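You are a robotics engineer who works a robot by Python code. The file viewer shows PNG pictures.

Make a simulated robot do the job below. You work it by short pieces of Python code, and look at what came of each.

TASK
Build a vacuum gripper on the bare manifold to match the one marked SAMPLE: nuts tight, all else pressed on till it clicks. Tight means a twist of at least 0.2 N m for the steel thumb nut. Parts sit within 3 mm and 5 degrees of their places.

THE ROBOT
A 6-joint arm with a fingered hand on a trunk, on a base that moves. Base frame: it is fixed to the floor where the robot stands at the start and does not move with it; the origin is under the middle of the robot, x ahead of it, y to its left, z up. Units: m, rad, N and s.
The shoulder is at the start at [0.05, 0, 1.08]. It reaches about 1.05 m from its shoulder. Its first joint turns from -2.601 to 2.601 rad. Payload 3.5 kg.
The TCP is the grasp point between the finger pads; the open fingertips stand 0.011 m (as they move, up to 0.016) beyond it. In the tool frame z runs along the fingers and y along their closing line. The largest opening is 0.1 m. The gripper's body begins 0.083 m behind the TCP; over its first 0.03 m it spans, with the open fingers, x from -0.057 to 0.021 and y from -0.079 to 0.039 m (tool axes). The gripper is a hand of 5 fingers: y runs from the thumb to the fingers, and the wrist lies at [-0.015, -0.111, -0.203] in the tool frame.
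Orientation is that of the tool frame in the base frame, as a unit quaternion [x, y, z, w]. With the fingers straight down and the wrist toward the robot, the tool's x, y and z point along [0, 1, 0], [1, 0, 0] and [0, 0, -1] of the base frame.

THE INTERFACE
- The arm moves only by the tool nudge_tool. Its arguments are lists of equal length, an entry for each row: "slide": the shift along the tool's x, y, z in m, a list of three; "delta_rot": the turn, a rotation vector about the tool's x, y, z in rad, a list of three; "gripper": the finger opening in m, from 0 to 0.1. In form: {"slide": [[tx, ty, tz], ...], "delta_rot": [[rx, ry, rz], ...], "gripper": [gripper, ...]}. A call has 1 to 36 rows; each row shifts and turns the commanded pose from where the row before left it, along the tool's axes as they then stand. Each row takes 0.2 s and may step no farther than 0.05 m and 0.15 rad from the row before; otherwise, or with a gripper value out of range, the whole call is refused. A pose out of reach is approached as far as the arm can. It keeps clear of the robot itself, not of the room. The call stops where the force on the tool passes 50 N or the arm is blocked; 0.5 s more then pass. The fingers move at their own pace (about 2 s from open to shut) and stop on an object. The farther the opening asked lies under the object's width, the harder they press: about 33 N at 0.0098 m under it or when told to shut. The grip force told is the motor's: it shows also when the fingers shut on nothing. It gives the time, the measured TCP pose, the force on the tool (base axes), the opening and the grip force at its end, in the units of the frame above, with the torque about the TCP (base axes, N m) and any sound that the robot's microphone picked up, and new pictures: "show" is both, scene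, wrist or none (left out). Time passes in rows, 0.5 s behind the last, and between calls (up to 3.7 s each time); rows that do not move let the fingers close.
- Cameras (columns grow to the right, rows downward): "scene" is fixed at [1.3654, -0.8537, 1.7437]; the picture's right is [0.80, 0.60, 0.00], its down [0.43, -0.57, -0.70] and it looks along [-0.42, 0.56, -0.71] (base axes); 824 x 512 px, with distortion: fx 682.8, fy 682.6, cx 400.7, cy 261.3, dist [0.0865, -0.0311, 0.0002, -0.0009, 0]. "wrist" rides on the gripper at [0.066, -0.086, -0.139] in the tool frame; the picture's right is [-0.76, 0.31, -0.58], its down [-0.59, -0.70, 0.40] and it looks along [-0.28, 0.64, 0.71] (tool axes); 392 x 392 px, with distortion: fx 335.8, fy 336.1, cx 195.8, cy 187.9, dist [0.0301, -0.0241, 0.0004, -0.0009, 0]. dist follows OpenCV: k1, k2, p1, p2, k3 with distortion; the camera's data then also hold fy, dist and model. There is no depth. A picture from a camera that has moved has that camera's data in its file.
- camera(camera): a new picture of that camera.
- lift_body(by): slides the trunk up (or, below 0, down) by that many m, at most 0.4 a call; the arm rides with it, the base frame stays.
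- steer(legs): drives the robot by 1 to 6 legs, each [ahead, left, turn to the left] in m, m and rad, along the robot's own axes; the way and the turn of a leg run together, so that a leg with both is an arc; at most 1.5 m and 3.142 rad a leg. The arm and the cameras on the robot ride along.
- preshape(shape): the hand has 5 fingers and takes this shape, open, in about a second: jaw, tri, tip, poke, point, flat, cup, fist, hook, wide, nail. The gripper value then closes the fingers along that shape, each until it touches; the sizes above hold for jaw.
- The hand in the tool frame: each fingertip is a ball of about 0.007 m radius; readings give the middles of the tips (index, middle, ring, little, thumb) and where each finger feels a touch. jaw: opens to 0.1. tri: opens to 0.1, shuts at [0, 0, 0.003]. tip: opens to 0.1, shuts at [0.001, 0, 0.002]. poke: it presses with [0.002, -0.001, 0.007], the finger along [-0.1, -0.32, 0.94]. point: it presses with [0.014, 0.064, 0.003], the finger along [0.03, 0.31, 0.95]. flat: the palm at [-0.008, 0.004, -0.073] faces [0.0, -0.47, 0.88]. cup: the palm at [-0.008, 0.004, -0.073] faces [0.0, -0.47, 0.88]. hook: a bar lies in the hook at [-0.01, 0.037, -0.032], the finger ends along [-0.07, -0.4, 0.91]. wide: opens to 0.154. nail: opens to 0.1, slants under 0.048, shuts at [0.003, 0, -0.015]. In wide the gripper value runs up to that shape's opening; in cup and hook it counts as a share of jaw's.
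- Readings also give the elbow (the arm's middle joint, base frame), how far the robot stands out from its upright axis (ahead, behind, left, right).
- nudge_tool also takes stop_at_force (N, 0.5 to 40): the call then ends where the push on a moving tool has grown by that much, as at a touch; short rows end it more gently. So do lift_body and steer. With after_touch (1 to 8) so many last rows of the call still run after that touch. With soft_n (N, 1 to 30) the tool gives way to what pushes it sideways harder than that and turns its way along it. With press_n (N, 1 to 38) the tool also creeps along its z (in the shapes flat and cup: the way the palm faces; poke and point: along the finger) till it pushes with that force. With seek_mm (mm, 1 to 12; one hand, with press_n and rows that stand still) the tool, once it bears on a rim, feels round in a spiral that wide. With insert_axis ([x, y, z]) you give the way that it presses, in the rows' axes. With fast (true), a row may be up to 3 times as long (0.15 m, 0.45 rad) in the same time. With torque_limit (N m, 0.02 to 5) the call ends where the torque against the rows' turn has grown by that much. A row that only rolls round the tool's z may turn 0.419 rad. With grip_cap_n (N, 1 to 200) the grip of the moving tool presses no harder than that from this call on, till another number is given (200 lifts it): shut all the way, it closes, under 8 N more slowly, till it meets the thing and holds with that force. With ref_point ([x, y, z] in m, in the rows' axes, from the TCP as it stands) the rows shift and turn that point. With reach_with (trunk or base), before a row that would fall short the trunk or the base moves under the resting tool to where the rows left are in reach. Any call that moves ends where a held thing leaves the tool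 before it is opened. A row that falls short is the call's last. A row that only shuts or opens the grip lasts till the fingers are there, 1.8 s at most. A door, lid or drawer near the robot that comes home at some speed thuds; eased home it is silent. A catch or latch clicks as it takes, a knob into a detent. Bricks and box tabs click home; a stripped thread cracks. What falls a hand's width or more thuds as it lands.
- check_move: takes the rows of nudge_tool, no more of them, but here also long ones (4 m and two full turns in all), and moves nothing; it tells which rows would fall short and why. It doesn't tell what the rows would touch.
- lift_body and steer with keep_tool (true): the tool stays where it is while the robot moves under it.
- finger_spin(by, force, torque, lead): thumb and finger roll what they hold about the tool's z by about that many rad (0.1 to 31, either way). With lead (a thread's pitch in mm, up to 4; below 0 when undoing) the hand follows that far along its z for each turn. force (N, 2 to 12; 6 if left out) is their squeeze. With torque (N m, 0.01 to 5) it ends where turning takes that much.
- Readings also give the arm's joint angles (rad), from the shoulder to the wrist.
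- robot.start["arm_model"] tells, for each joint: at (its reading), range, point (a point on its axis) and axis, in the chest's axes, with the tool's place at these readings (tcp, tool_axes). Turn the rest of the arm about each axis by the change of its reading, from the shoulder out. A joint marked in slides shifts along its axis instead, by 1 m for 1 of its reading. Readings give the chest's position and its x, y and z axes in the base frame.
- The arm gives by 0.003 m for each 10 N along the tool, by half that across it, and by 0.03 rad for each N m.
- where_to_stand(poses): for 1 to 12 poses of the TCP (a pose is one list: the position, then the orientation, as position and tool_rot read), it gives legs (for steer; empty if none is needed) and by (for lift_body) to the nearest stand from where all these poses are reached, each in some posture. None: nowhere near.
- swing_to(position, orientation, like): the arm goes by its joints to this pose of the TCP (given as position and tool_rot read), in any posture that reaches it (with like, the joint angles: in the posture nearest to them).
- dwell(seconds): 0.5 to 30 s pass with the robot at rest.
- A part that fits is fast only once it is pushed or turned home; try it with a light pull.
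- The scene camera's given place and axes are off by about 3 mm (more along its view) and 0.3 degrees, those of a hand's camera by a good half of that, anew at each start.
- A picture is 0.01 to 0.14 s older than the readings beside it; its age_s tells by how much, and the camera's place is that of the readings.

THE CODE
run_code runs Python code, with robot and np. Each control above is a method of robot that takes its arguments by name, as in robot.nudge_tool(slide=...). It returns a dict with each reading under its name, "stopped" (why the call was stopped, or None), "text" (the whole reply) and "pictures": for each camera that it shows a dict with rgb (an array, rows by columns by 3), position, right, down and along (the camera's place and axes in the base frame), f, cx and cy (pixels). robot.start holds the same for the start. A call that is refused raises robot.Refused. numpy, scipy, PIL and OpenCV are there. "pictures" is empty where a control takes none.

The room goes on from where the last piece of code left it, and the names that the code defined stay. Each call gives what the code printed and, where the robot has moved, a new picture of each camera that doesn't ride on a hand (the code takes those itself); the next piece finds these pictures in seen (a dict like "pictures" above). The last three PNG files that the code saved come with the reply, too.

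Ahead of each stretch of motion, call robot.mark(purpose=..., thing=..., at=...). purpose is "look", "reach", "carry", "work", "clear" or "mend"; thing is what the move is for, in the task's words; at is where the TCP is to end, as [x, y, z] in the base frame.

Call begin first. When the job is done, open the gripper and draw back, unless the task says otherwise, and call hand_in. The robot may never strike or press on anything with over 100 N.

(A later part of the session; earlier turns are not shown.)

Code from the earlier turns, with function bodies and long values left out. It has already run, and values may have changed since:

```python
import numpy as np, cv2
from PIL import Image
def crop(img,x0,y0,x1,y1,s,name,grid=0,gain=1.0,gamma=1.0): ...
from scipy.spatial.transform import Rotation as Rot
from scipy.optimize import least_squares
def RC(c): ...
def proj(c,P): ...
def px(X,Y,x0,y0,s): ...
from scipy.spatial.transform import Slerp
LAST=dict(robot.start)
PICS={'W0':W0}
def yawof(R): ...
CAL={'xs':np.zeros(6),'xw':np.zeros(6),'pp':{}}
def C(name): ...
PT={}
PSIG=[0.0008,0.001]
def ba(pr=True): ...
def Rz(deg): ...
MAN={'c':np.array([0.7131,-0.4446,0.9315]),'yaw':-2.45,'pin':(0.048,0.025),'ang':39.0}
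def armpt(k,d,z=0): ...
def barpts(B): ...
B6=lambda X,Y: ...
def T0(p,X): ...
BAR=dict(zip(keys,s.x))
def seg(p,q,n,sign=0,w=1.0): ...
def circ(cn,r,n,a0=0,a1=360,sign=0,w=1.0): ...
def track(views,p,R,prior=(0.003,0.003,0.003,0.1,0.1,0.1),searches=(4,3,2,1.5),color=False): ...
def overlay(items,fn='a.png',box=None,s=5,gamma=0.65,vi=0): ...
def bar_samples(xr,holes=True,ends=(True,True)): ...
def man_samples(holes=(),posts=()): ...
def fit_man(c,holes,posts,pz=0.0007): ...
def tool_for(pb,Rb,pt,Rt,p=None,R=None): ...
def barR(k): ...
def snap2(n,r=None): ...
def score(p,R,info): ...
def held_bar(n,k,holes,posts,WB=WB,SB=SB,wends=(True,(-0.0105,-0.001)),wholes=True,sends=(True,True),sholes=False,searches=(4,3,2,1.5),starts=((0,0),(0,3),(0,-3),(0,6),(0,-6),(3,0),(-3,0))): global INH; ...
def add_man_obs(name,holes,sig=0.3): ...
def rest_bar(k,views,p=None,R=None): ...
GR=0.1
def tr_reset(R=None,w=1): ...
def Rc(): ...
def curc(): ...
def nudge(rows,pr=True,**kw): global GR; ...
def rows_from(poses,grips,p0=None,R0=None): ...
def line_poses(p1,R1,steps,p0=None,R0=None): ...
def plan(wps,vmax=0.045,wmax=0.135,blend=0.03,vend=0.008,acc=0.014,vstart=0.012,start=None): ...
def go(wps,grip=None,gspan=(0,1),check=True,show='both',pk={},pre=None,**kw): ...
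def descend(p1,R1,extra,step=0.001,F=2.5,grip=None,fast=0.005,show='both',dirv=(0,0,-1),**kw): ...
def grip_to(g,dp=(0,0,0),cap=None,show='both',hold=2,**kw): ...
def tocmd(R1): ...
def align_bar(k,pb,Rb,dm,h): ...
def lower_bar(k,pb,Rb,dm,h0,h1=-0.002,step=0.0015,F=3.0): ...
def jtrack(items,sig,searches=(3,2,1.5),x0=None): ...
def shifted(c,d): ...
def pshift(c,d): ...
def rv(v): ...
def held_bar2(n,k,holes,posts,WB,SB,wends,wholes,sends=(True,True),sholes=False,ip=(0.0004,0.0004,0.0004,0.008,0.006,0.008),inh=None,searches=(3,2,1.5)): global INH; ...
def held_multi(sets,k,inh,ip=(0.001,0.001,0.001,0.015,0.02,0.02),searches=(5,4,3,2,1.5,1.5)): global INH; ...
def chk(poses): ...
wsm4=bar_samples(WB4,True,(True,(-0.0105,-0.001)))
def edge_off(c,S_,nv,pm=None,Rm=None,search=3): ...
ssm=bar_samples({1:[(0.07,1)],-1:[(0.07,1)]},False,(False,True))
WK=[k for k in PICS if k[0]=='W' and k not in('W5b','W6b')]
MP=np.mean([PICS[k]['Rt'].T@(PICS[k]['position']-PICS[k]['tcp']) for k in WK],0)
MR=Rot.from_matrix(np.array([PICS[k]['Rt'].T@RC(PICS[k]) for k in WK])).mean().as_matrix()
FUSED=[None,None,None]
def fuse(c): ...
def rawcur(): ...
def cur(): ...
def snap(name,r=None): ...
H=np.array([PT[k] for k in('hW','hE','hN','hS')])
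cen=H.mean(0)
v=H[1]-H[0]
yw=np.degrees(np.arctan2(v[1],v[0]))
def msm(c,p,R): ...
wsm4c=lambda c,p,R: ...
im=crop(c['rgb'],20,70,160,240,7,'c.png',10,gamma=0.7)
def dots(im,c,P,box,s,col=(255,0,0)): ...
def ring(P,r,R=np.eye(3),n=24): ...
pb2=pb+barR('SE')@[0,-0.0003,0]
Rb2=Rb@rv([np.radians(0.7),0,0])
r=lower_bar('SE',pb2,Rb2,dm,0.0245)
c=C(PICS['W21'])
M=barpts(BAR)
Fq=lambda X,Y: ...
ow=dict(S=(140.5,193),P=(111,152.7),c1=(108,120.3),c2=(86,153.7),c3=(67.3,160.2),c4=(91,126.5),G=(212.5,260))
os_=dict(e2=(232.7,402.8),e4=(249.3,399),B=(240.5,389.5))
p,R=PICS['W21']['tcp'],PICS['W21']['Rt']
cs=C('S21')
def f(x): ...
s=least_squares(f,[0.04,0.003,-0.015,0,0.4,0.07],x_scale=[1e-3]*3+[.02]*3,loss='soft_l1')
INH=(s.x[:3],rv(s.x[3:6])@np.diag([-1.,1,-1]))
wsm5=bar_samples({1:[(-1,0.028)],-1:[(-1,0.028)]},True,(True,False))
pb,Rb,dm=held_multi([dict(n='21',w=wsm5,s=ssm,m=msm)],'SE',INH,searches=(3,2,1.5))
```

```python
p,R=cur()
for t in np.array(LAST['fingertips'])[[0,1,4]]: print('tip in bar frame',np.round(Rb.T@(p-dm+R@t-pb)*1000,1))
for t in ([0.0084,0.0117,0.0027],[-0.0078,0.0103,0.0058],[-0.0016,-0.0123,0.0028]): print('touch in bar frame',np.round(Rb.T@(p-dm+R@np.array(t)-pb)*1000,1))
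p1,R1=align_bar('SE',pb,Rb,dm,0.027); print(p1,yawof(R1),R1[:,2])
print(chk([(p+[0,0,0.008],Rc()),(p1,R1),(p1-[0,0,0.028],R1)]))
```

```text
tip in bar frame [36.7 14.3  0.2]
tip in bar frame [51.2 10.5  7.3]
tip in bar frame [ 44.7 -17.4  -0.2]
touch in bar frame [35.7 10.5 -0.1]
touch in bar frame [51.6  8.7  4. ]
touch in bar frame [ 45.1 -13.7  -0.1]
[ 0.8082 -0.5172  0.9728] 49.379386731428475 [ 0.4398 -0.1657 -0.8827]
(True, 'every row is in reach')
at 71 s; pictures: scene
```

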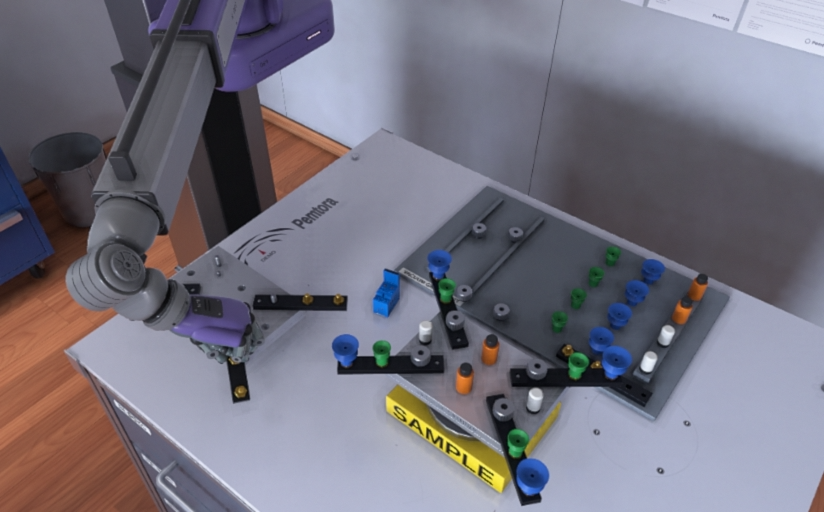

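```python
robot.mark(purpose='mend',thing='bar',at=list(p1))
p,R=cur(); Rc0=Rc(); hb0=pb+Rb@[0,0,-BAR['t']]+dm; hb1=armpt('SE',0.0228,0.026)+dm
p1,R1=align_bar('SE',pb,Rb,dm,0.026); v=Rc0.T@(p-hb0); sl=Slerp([0,1],Rot.from_matrix([Rc0,R1]))
poses=[]
for a,b,lift in[(0,0,0.0015),(0.03,0,0.0035),(0.1,0.1,0.005),(0.22,0.3,0.005),(0.38,0.55,0.004),(0.56,0.8,0.003),(0.73,0.95,0.002),(0.87,1,0.001),(0.96,1,0),(1,1,0)]:
    Ra=sl(a).as_matrix(); poses.append((hb0+(hb1-hb0)*b+[0,0,lift]+Ra@v,Ra))
print(poses[-1][0],p1)
r=nudge(rows_from(poses,[0]*len(poses)),show='both')
snap2('22',r)
pb,Rb,dm=held_multi([dict(n='22',w=wsm5,s=ssm,m=msm)],'SE',INH,searches=(5,4,3,2,1.5),ip=(0.002,0.002,0.002,0.04,0.04,0.04))
crop(PICS['W22']['rgb'],0,0,392,392,3,'c.png',20,gamma=0.6);
```

```text
[ 0.8082 -0.5172  0.9718] [ 0.8082 -0.5172  0.9718]
t 73.8 p [ 0.807  -0.5169  0.9711] yaw 49.50 zaxis [ 0.4415 -0.1652 -0.8819] F [-0.2, 0.1, -1.3] M [0.0, 0.04, -0.01] open 0.0157 g 14.7 stopped None
    fingertips: [[0.0086, 0.017, 0.0043], [-0.0086, 0.0119, 0.0046], [-0.0228, -0.0197, -0.0547], [-0.0322, -0.0172, -0.0631], [0.0, -0.0172, 0.0027]]
    touch: [[0.009, 0.0128, 0.0018], [-0.0064, 0.0088, 0.0044], -, -, [0.0006, -0.0112, 0.0032]]
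    joint angles: [1.014, 1.471, 0.0, 0.236, 0.937, -1.391, -2.138]
    joints allow a turn about the tool's z of: [1.571, -1.222]
hand offsets [-0.1  0.1  0.2] in hand [ 40.2   3.5 -16.1] change [ 0.5  1.6 -1.4] [0.9 1.9 1.8] sd [ 0.2  0.6  0.7 10.3  9.9  9.8]
stud hole bottom - post foot (along,across,up) mm [-2.97  1.8  26.56]
pin hole bottom - post foot (along,across,up) mm [-3.14  2.41 27.4 ]
rot err deg [ 0.01  2.08 -1.52]
at 74 s; pictures: scene, a.png, b.png, c.png
```

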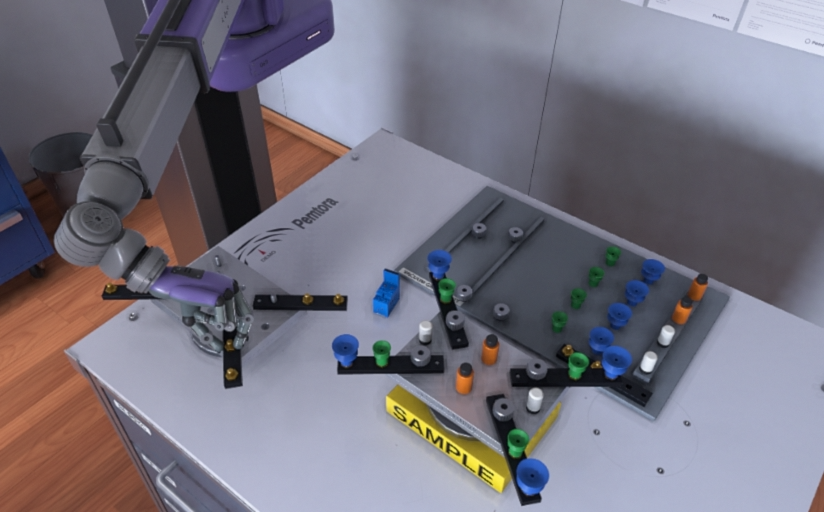

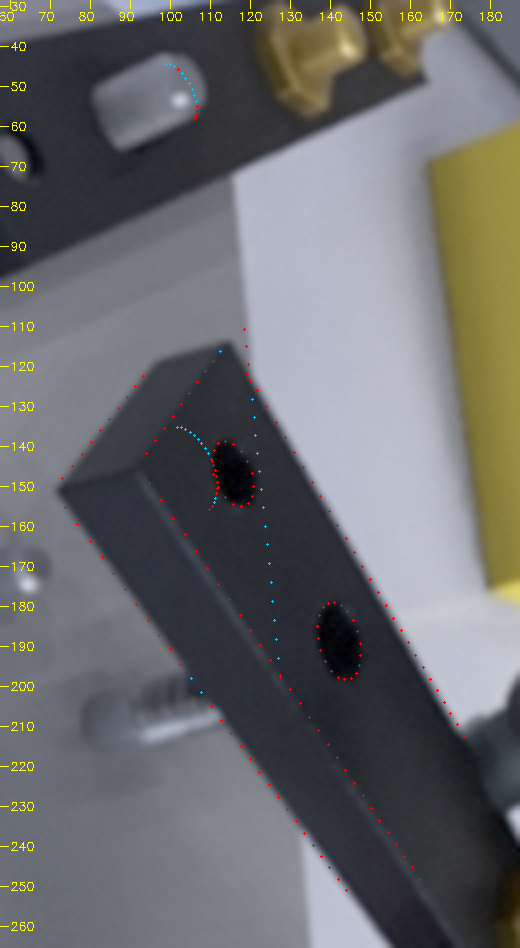

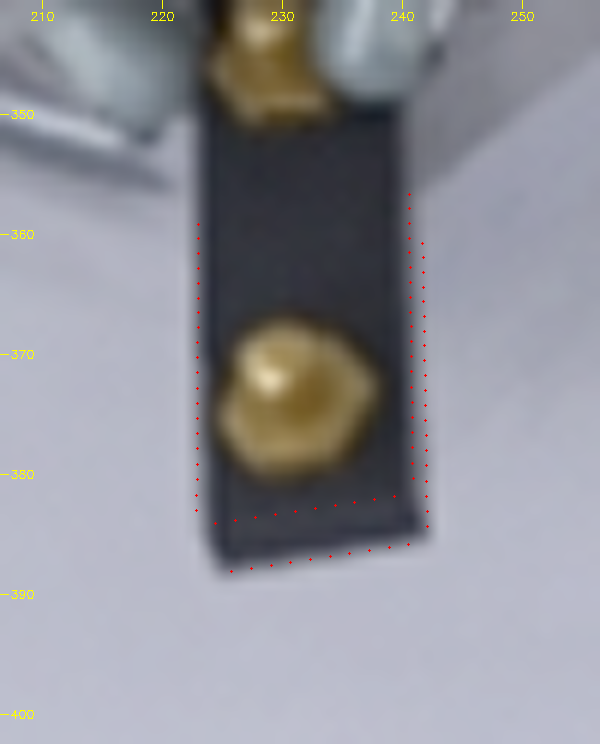

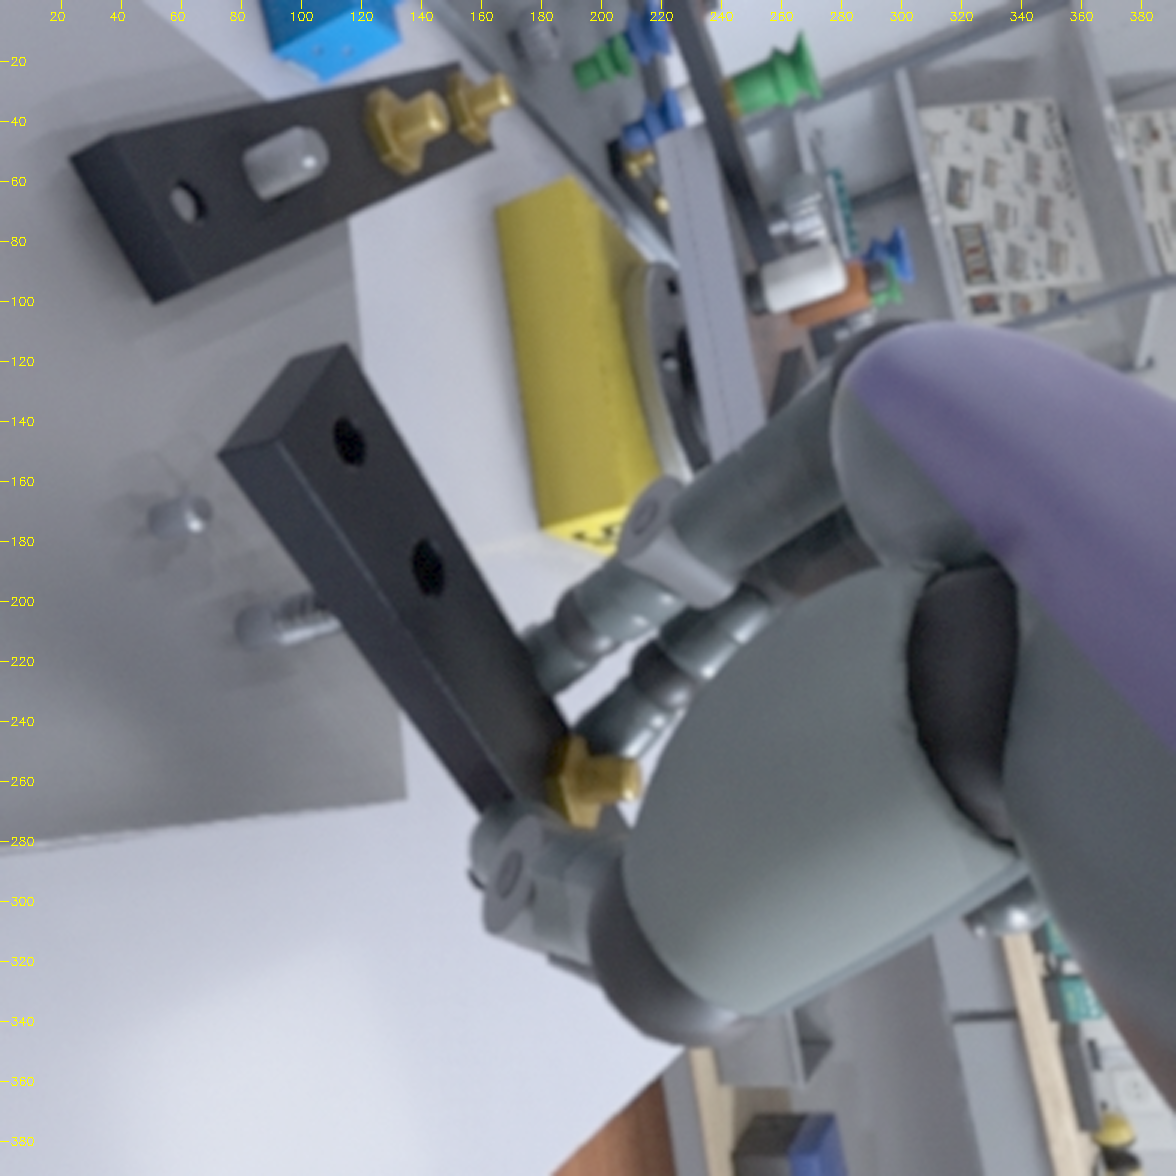

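```python
def cyl_sides(c,p,R,P,r,z0,z1,n,sign=0,w=1.0,sides=(1,-1)):
    v=R.T@(c['position']-p)-P; d=np.hypot(v[0],v[1]); a=np.arctan2(v[1],v[0]); out=[]
    for s_ in sides:
        b=a+s_*np.arccos(r/d); q=np.array(P)+r*np.array([np.cos(b),np.sin(b),0])
        out+=seg(q+[0,0,z0],q+[0,0,z1],n,sign*s_,w)
    return out
def mloc(k,d,z=0): return Rz(-MAN['yaw'])@(armpt(k,d,z)-MAN['c'])
RST=0.0039
def msm22(c,p,R):
    return seg((0.105,-0.005,0),(0.105,0.03,0),14)+seg((0.105,-0.068,0),(0.105,-0.05,0),8)+cyl_sides(c,p,R,mloc('NE',0.0228),RST,0.011,0.019,8)+cyl_sides(c,p,R,mloc('SE',0.0228),RST,0.007,0.016,8)+seg((0.04,-0.07,0),(0.1,-0.07,0),16,w=0.7)
pb,Rb,dm=held_multi([dict(n='22',w=wsm5,s=ssm,m=msm22)],'SE',INH,searches=(3,2,1.5),ip=(0.002,0.002,0.002,0.04,0.04,0.04))
c=shifted(C(PICS['W22']),-dm); box=(35,30,175,280); im=crop(c['rgb'],*box,6,'c.png',10,gamma=0.6)
for k in('SE','NE'):
    for d,rr,hs in((0,0.0028,(0,0.0078)),(0.0228,0.0039,(0,0.01,0.0216))):
        for z in hs: dots(im,c,ring(armpt(k,d,z),rr),box,6)
for z in(0,-0.01): dots(im,c,ring(pb+Rb@[0,0,z],0.0044,Rb),box,6,(0,255,0)); dots(im,c,ring(pb+Rb@[-0.023,0,z],0.0034,Rb),box,6,(0,255,0))
Image.fromarray(im).save('c.png')
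for n in('W20','W22'):
    c=C(PICS[n]); P=mloc('NE',0.0228); S_=cyl_sides(c,MAN['c'],Rz(MAN['yaw']),P,RST,0.012,0.018,5)
    for s_ in(S_[:5],S_[5:]):
        nv=s_[0][0]-P; nv[2]=0; print(n,edge_off(c,s_,nv/np.linalg.norm(nv),search=2.5))
```

```text
hand offsets [-0.2 -0.8 -0.1] in hand [ 40.3   3.2 -16.6] change [ 0.1 -0.3 -0.5] [-0.2  0.4 -0.5] sd [ 0.2  0.6  0.8 10.5 10.1 10.2]
stud hole bottom - post foot (along,across,up) mm [-2.8   0.67 26.58]
pin hole bottom - post foot (along,across,up) mm [-2.97  1.03 27.52]
rot err deg [-0.08  2.34 -0.9 ]
W20 [0.1 0.1 0.1 0.1 0.1]
W20 [0.3 0.3 0.3 0.3 0.3]
W22 [-0.4 -0.5 -0.5 -0.5 -0.5]
W22 [0.7 0.8 0.8 0.8 0.8]
at 74 s; pictures: a.png, b.png, c.png
```

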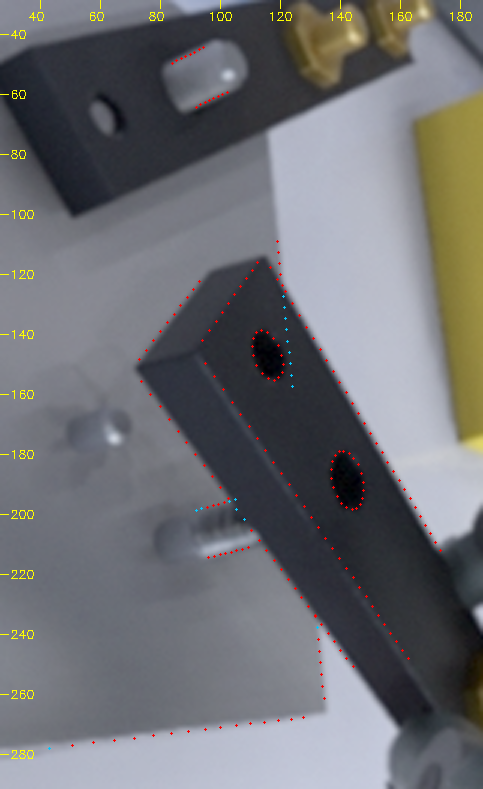

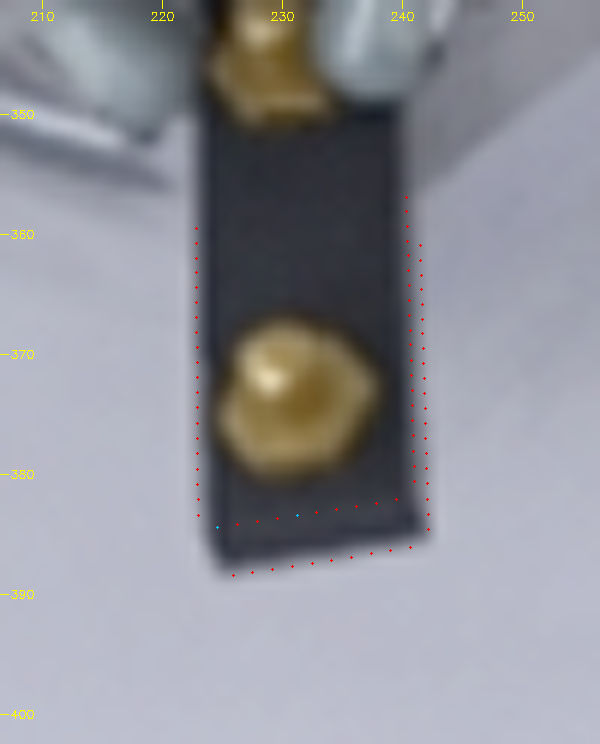

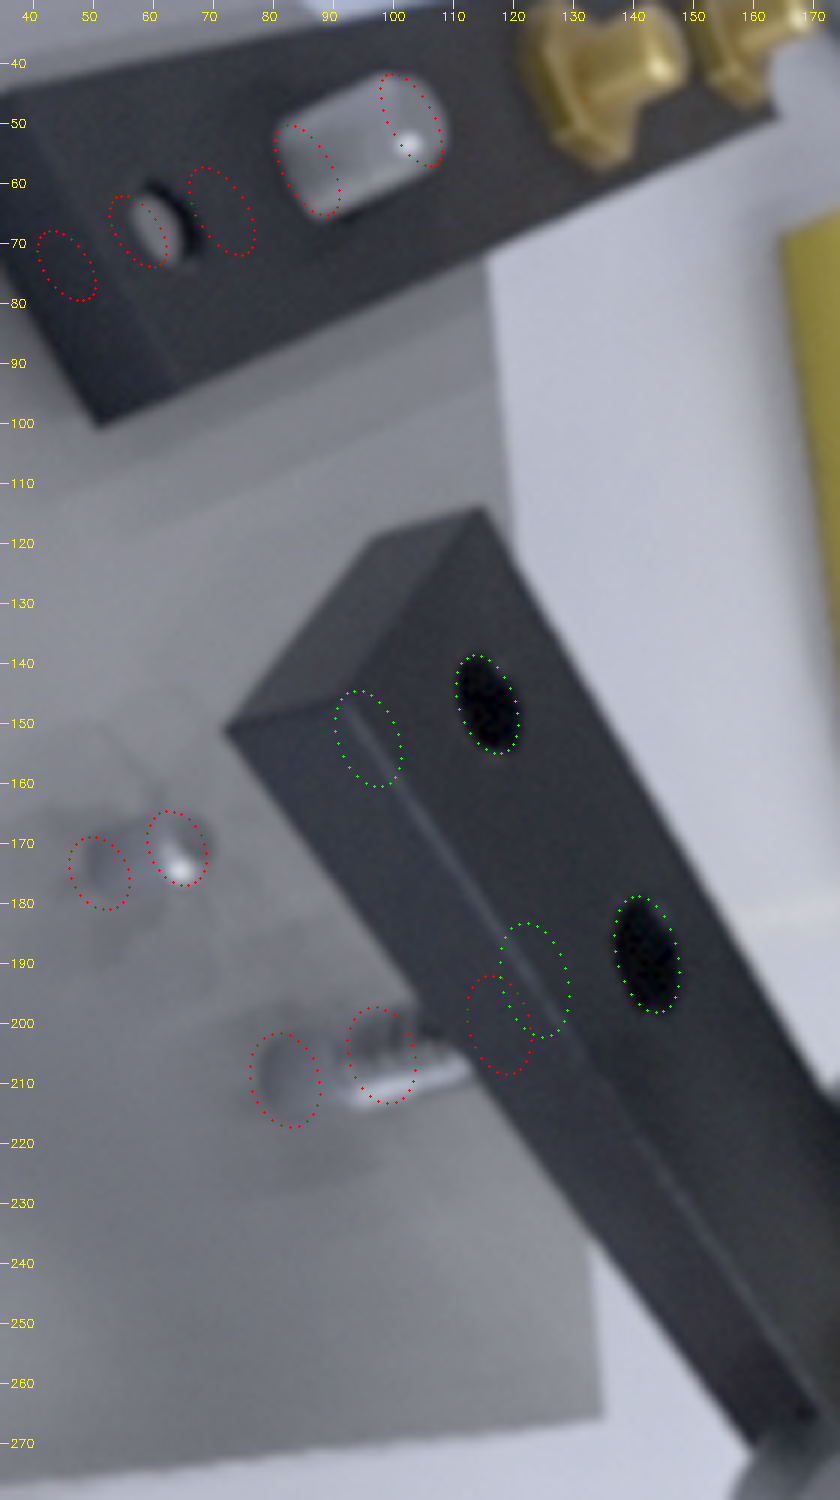

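```python
def step_bar(k,pb,Rb,dm,h0,h1,step=0.0012,wig=0.0,pitch=0.0,F=2.5,n0=2):
    p,R=cur(); Rt=barR(k)@rv([0,np.radians(pitch),0]); hb=armpt(k,0.0228,h0)
    p1,R1=tool_for(pb+Rb@[0,0,-BAR['t']],Rb,hb,Rt,p-dm,R); p1=p1+dm; R1=tocmd(R1); n=int(np.ceil((h0-h1)/step))
    poses=line_poses(p1,R1,np.ones(n0))
    for i in range(n):
        a=i*np.pi/2; w=wig*np.array([np.cos(a),np.sin(a),0])*(i<n-1); poses.append((p1+w-np.array([0,0,(h0-h1)*(i+1)/n]),R1))
    return nudge(rows_from(poses,[GR]*len(poses)),stop_at_force=F,show='both')
r=step_bar('SE',pb,Rb,dm,0.0255,0.0205,pitch=-1.0,n0=3)
snap2('23',r)
def msm22(c,p,R):
    return seg((0.105,0.012,0),(0.105,0.03,0),10)+seg((0.105,-0.068,0),(0.105,-0.056,0),8)+cyl_sides(c,p,R,mloc('NE',0.0228),0.004,0.011,0.019,8)+cyl_sides(c,p,R,mloc('SE',0.0228),0.004,0.006,0.011,6)+seg((0.04,-0.07,0),(0.1,-0.07,0),16,w=0.7)
def look_SE(n):
    pb,Rb,dm=held_multi([dict(n=n,w=wsm5,s=ssm,m=msm22)],'SE',INH,searches=(6,5,4,3,2,1.5),ip=(0.002,0.002,0.002,0.04,0.04,0.04))
    c=shifted(C(PICS['W'+n]),-dm); box=(40,95,190,285); im=crop(c['rgb'],*box,6,'c.png',10,gamma=0.6)
    for d,rr,hs in((0,0.003,(0,0.0078)),(0.0228,0.004,(0,0.01,0.0216))):
        for z in hs: dots(im,c,ring(armpt('SE',d,z),rr),box,6)
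    for z in(0,-0.01): dots(im,c,ring(pb+Rb@[0,0,z],0.0044,Rb),box,6,(0,255,0)); dots(im,c,ring(pb+Rb@[-0.023,0,z],0.0034,Rb),box,6,(0,255,0))
    Image.fromarray(im).save('c.png'); return pb,Rb,dm
pb,Rb,dm=look_SE('23')
```

```text
t 75.7 p [ 0.8081 -0.519   0.9686] yaw 50.58 zaxis [ 0.4751 -0.193  -0.8585] F [-0.2, 0.4, -0.6] M [0.02, 0.01, -0.02] open 0.0154 g 15.3 stopped None
    fingertips: [[0.0089, 0.0157, 0.0039], [-0.0086, 0.0119, 0.0046], [-0.0228, -0.0197, -0.0547], [-0.0322, -0.0172, -0.0631], [-0.0012, -0.0166, 0.003]]
    touch: [[0.0096, 0.0122, 0.0027], [-0.0088, 0.0087, 0.0045], -, -, [0.0002, -0.0111, 0.0021]]
    joint angles: [1.019, 1.459, 0.0, 0.232, 0.963, -1.368, -2.199]
    joints allow a turn about the tool's z of: [1.571, -1.047]
hand offsets [-0.1 -1.1 -0.4] in hand [ 39.4   2.2 -16.4] change [-0.9 -1.1  0.3] [-0.5  1.1 -1.8] sd [0.2 0.5 0.7 9.5 9.4 9.4]
stud hole bottom - post foot (along,across,up) mm [ 1.35 -2.22 21.07]
pin hole bottom - post foot (along,across,up) mm [ 1.16 -2.88 21.11]
rot err deg [-0.58  0.1   1.66]
at 76 s; pictures: scene, a.png, b.png, c.png
```

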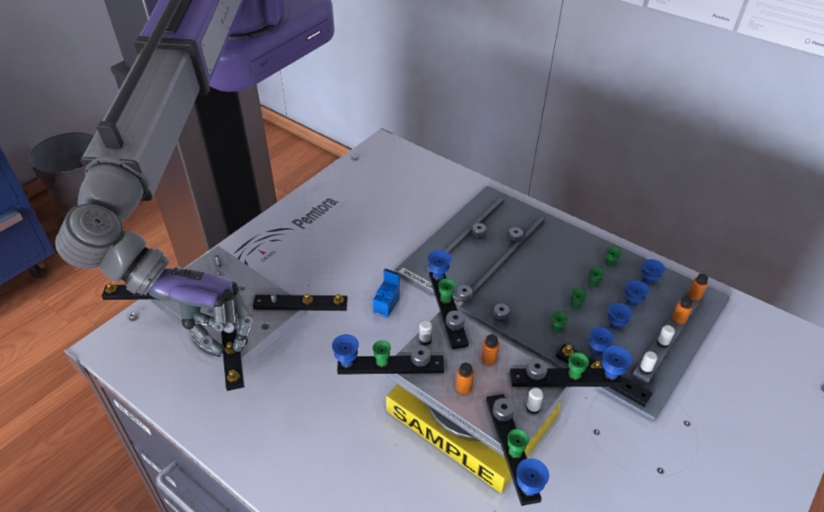

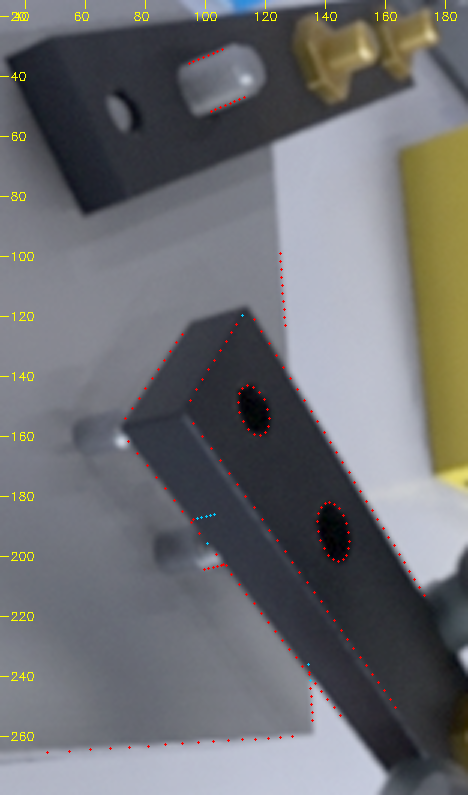

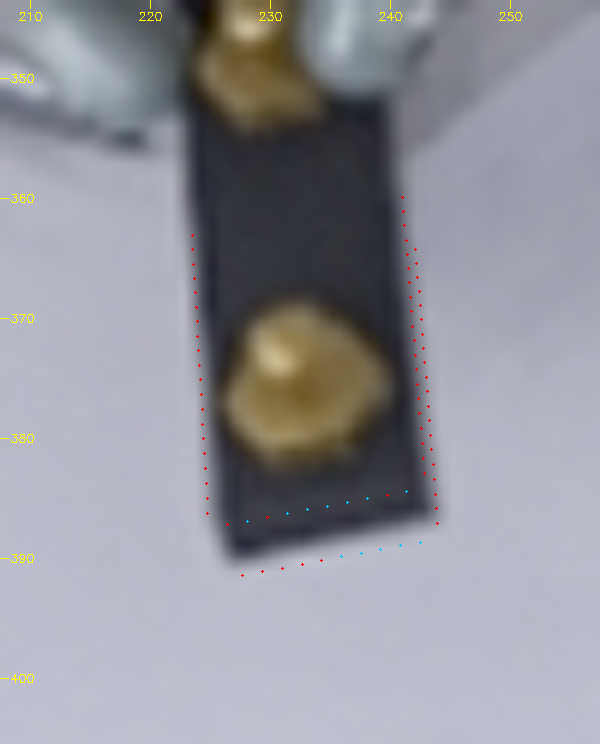

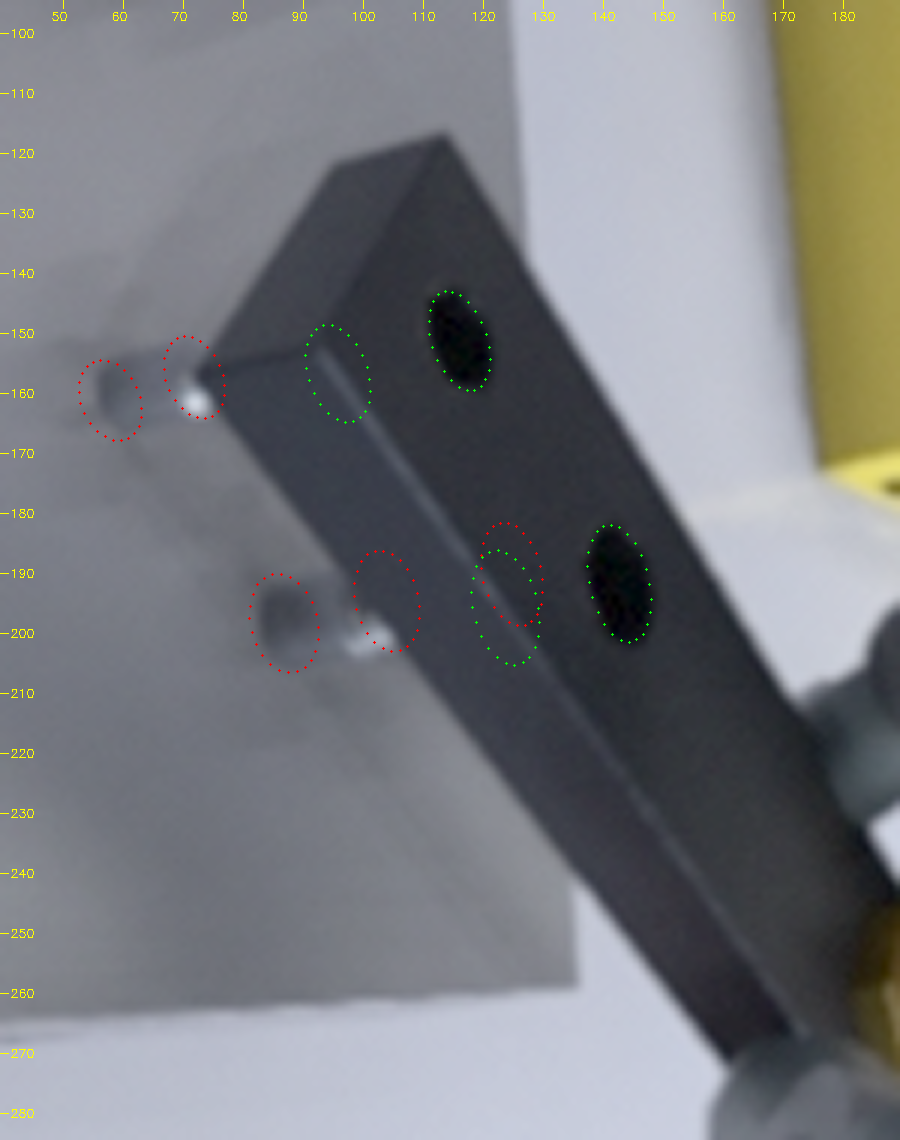

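```python
def ssil(c,p,R):
    b,w,t=BAR['b'],BAR['w']/2-0.0003,BAR['t']; v=R.T@(c['position']-p); sm=[]
    for sy in(1,-1):
        z=-t if sy*v[1]>w else 0; sm+=seg((0.07,sy*w,z),(b-0.002,sy*w,z),16)
    return sm+seg((b-0.0003,-w+.002,-t),(b-0.0003,w-.002,-t),16)
def look_SE(n,inh=None):
    global INH
    inh=inh or INH
    # scene first: shift along the wrist ray so that the outline fits
    best=None
    for d in(-0.002,0,0.002):
        ray_=inh[0]-MP; ray_/=np.linalg.norm(ray_)
        import io,contextlib
        buf=io.StringIO()
        with contextlib.redirect_stdout(buf):
            o=held_multi([dict(n=n,w=wsm5,s=ssil,m=msm22)],'SE',(inh[0]+d*ray_,inh[1]),searches=(6,5,4,3,2,1.5),ip=(0.003,0.003,0.003,0.04,0.04,0.04))
        print(d,buf.getvalue().split('\n')[1])
    pb,Rb,dm=held_multi([dict(n=n,w=wsm5,s=ssil,m=msm22)],'SE',INH,searches=(4,3,2,1.5),ip=(0.003,0.003,0.003,0.04,0.04,0.04))
    c=shifted(C(PICS['W'+n]),-dm); box=(40,95,190,285); im=crop(c['rgb'],*box,6,'c.png',10,gamma=0.6)
    for d,rr,hs in((0,0.003,(0,0.0078)),(0.0228,0.004,(0,0.01,0.0216))):
        for z in hs: dots(im,c,ring(armpt('SE',d,z),rr),box,6)
    for z in(0,-0.01): dots(im,c,ring(pb+Rb@[0,0,z],0.0044,Rb),box,6,(0,255,0)); dots(im,c,ring(pb+Rb@[-0.023,0,z],0.0034,Rb),box,6,(0,255,0))
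    Image.fromarray(im).save('c.png'); v=barR('SE').T@(c['position']-pb); print('to camera',v/np.linalg.norm(v)); return pb,Rb,dm
I23=INH
look_SE('22',(np.array([0.0403,0.0032,-0.0166]),I23[1]))
pb,Rb,dm=look_SE('23',I23)
```

```text
-0.002 stud hole bottom - post foot (along,across,up) mm [-3.15 -0.27 26.89]
0 stud hole bottom - post foot (along,across,up) mm [-2.98  0.02 26.71]
0.002 stud hole bottom - post foot (along,across,up) mm [-2.77  0.33 26.51]
hand offsets [-0.3 -1.  -0.2] in hand [ 40.3   3.2 -16.6] change [-0.  0.  0.] [-0.  -0.1  0.1] sd [ 0.2  0.6  0.8 10.  10.5 10.3]
stud hole bottom - post foot (along,across,up) mm [-2.71  0.48 26.44]
pin hole bottom - post foot (along,across,up) mm [-2.88  0.88 27.39]
rot err deg [ 0.13  2.35 -1.02]
to camera [-0.4855 -0.6988  0.5253]
-0.002 stud hole bottom - post foot (along,across,up) mm [ 0.49 -3.44 22.14]
0 stud hole bottom - post foot (along,across,up) mm [ 0.73 -3.09 21.92]
0.002 stud hole bottom - post foot (along,across,up) mm [ 0.94 -2.79 21.71]
hand offsets [-0.2 -1.  -0.3] in hand [ 39.6   1.3 -17.6] change [ 0.1 -0.4 -0.6] [ 0.   0.3 -0.3] sd [ 0.2  0.6  0.8 10.  10.7 10.9]
stud hole bottom - post foot (along,across,up) mm [ 0.6  -3.28 22.04]
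pin hole bottom - post foot (along,across,up) mm [ 0.42 -4.15 22.14]
rot err deg [-0.82  0.22  2.17]
to camera [-0.5132 -0.6979  0.4996]
at 76 s; pictures: a.png, b.png, c.png
```

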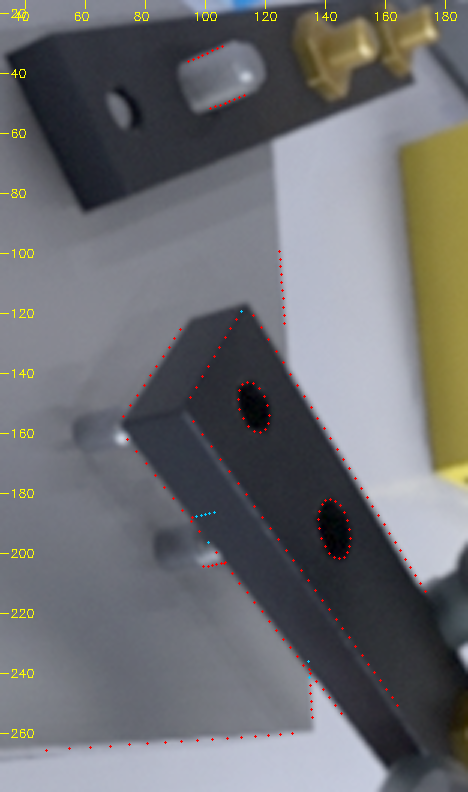

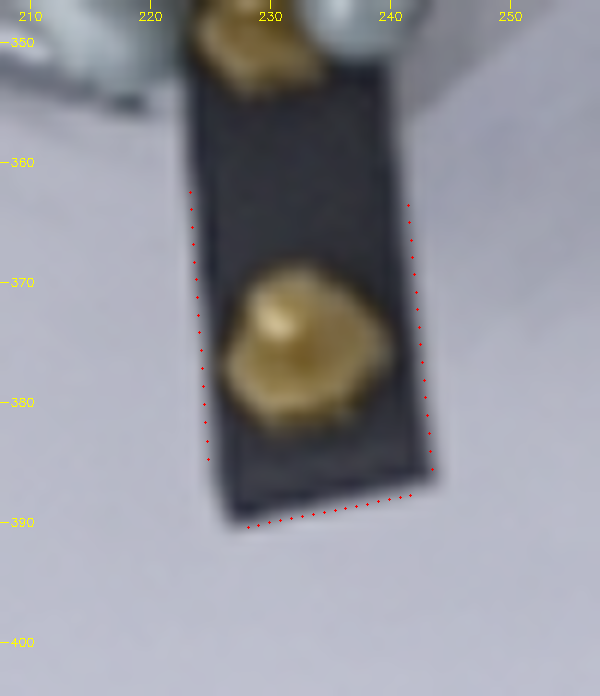

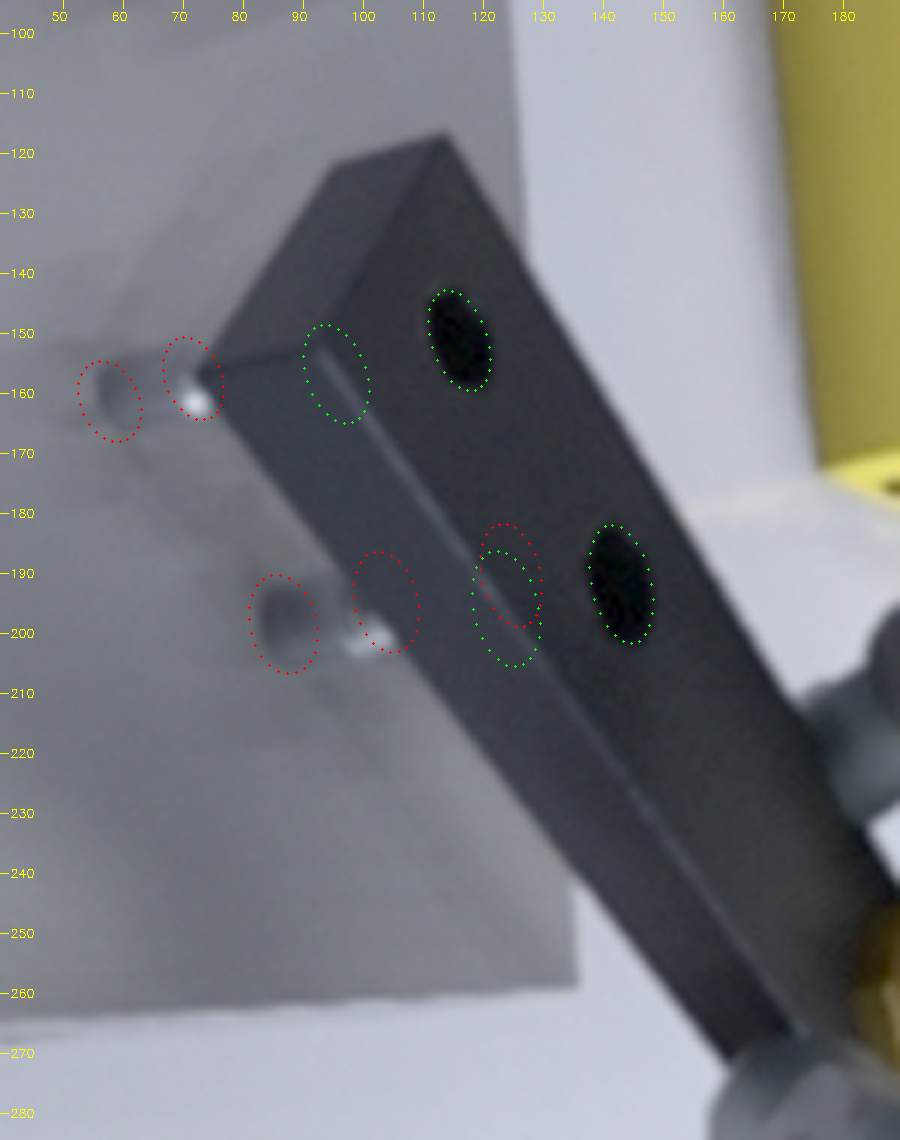

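```python
r=step_bar('SE',pb,Rb@rv([0,0,np.radians(-0.5)]),dm,0.0224,0.0212,pitch=-0.5,n0=3)
snap2('24',r)
pb,Rb,dm=look_SE('24')
```

```text
t 76.9 p [ 0.8102 -0.5165  0.9659] yaw 49.32 zaxis [ 0.4958 -0.2034 -0.8443] F [-0.1, -0.2, -1.1] M [-0.02, -0.03, 0.01] open 0.0154 g 14.9 stopped None
    fingertips: [[0.0089, 0.0157, 0.0039], [-0.0086, 0.0119, 0.0046], [-0.0228, -0.0197, -0.0547], [-0.0322, -0.0172, -0.0631], [0.0002, -0.0158, 0.0026]]
    touch: [[0.0084, 0.0118, 0.0012], [-0.0077, 0.0099, 0.0069], -, -, [0.0, -0.011, 0.0028]]
    joint angles: [1.019, 1.452, 0.0, 0.225, 0.991, -1.339, -2.203]
    joints allow a turn about the tool's z of: [1.571, -1.222]
-0.002 stud hole bottom - post foot (along,across,up) mm [-0.37  0.27 21.66]
0 stud hole bottom - post foot (along,across,up) mm [ 0.01  0.72 21.35]
0.002 stud hole bottom - post foot (along,across,up) mm [ 0.45  1.25 20.95]
hand offsets [-0.5 -0.4  0.7] in hand [ 39.5   1.3 -18.1] change [ 0.1 -0.4 -0.6] [ 0.   0.2 -0.3] sd [ 0.2  0.6  0.9  9.8 10.4 11.1]
stud hole bottom - post foot (along,across,up) mm [ 0.04  0.74 21.32]
pin hole bottom - post foot (along,across,up) mm [-0.16  0.42 21.31]
rot err deg [ 0.   -0.03  0.8 ]
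to camera [-0.5412 -0.6949  0.4735]
at 77 s; pictures: scene, a.png, b.png, c.png
```

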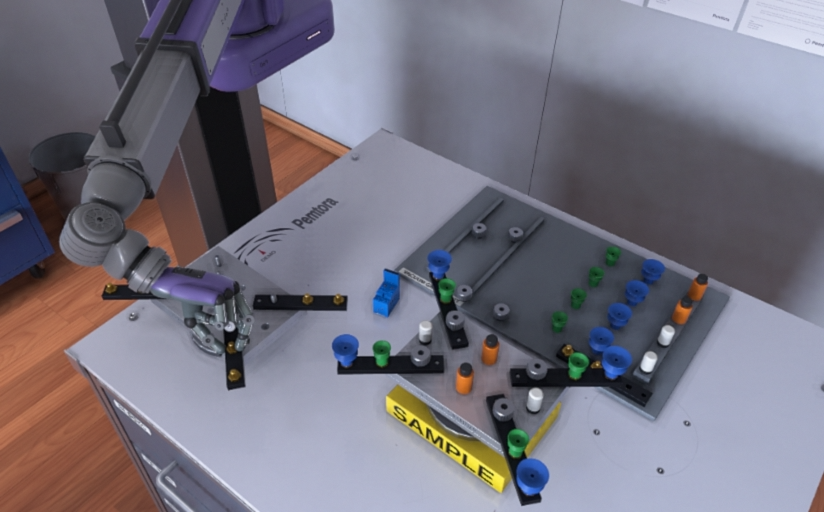

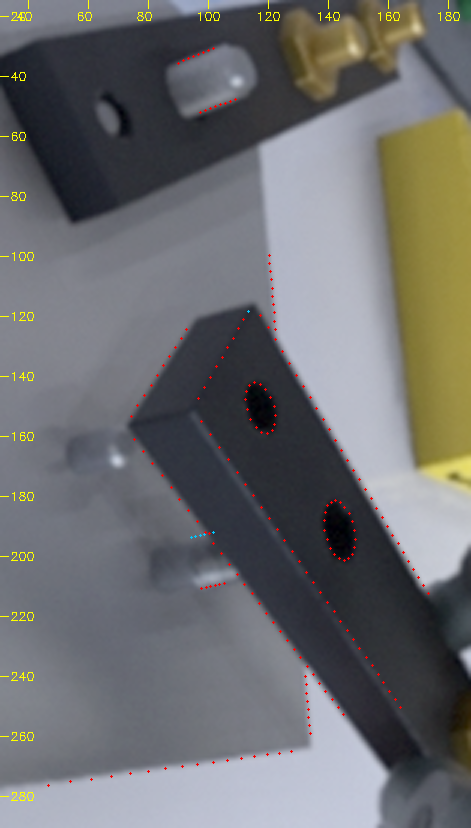

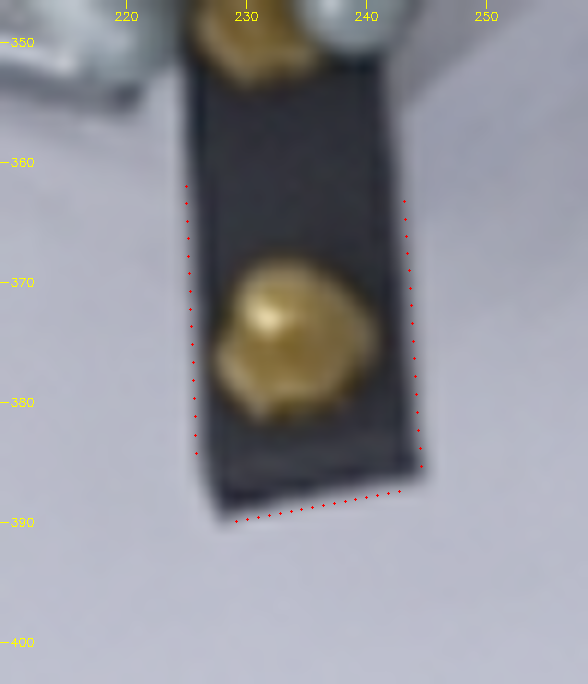

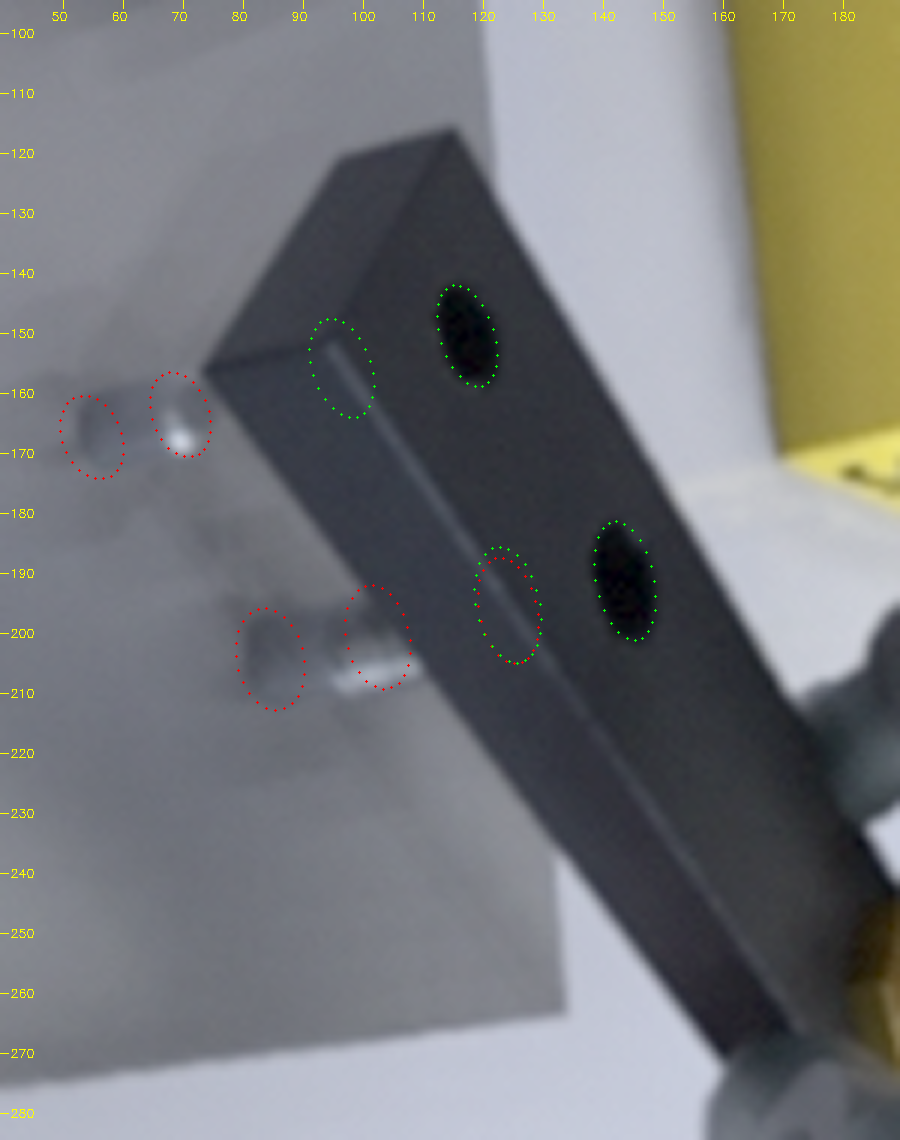

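```python
r=step_bar('SE',pb-barR('SE')@[0,0.0002,0],Rb,dm,0.0211,0.016,step=0.0009,wig=0.0004,pitch=-0.5,n0=1)
snap2('25',r)
pb,Rb,dm=look_SE('25')
```

```text
t 78.8 p [ 0.8094 -0.5178  0.9629] yaw 48.69 zaxis [ 0.4955 -0.2127 -0.8422] F [0.0, 0.6, 0.5] M [-0.01, 0.05, 0.04] open 0.0153 g 15.0 stopped None
    fingertips: [[0.0081, 0.0161, 0.0037], [-0.0086, 0.0119, 0.0046], [-0.0228, -0.0197, -0.0547], [-0.0322, -0.0172, -0.0631], [0.0013, -0.0156, 0.003]]
    touch: [[0.0076, 0.0132, 0.0018], [-0.0055, 0.0114, 0.0097], -, -, [0.0009, -0.0101, 0.003]]
    joint angles: [1.019, 1.445, 0.0, 0.223, 0.995, -1.319, -2.21]
    joints allow a turn about the tool's z of: [1.571, -1.222]
-0.002 stud hole bottom - post foot (along,across,up) mm [-0.04 -0.04 17.27]
0 stud hole bottom - post foot (along,across,up) mm [ 0.27  1.42 15.01]
0.002 stud hole bottom - post foot (along,across,up) mm [ 0.5   1.78 14.84]
hand offsets [ 0.1 -0.8  0.2] in hand [ 40.1   2.5 -16.9] change [ 0.2 -0.3 -0.4] [-0.3  0.5  0.1] sd [ 0.4  0.8  1.  19.2 17.1 15.1]
stud hole bottom - post foot (along,across,up) mm [ 0.03  1.5  15.08]
pin hole bottom - post foot (along,across,up) mm [-0.15  1.79 16.05]
rot err deg [ 0.76  2.39 -0.74]
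to camera [-0.5478 -0.6887  0.475 ]
at 79 s; pictures: scene, a.png, b.png, c.png
```

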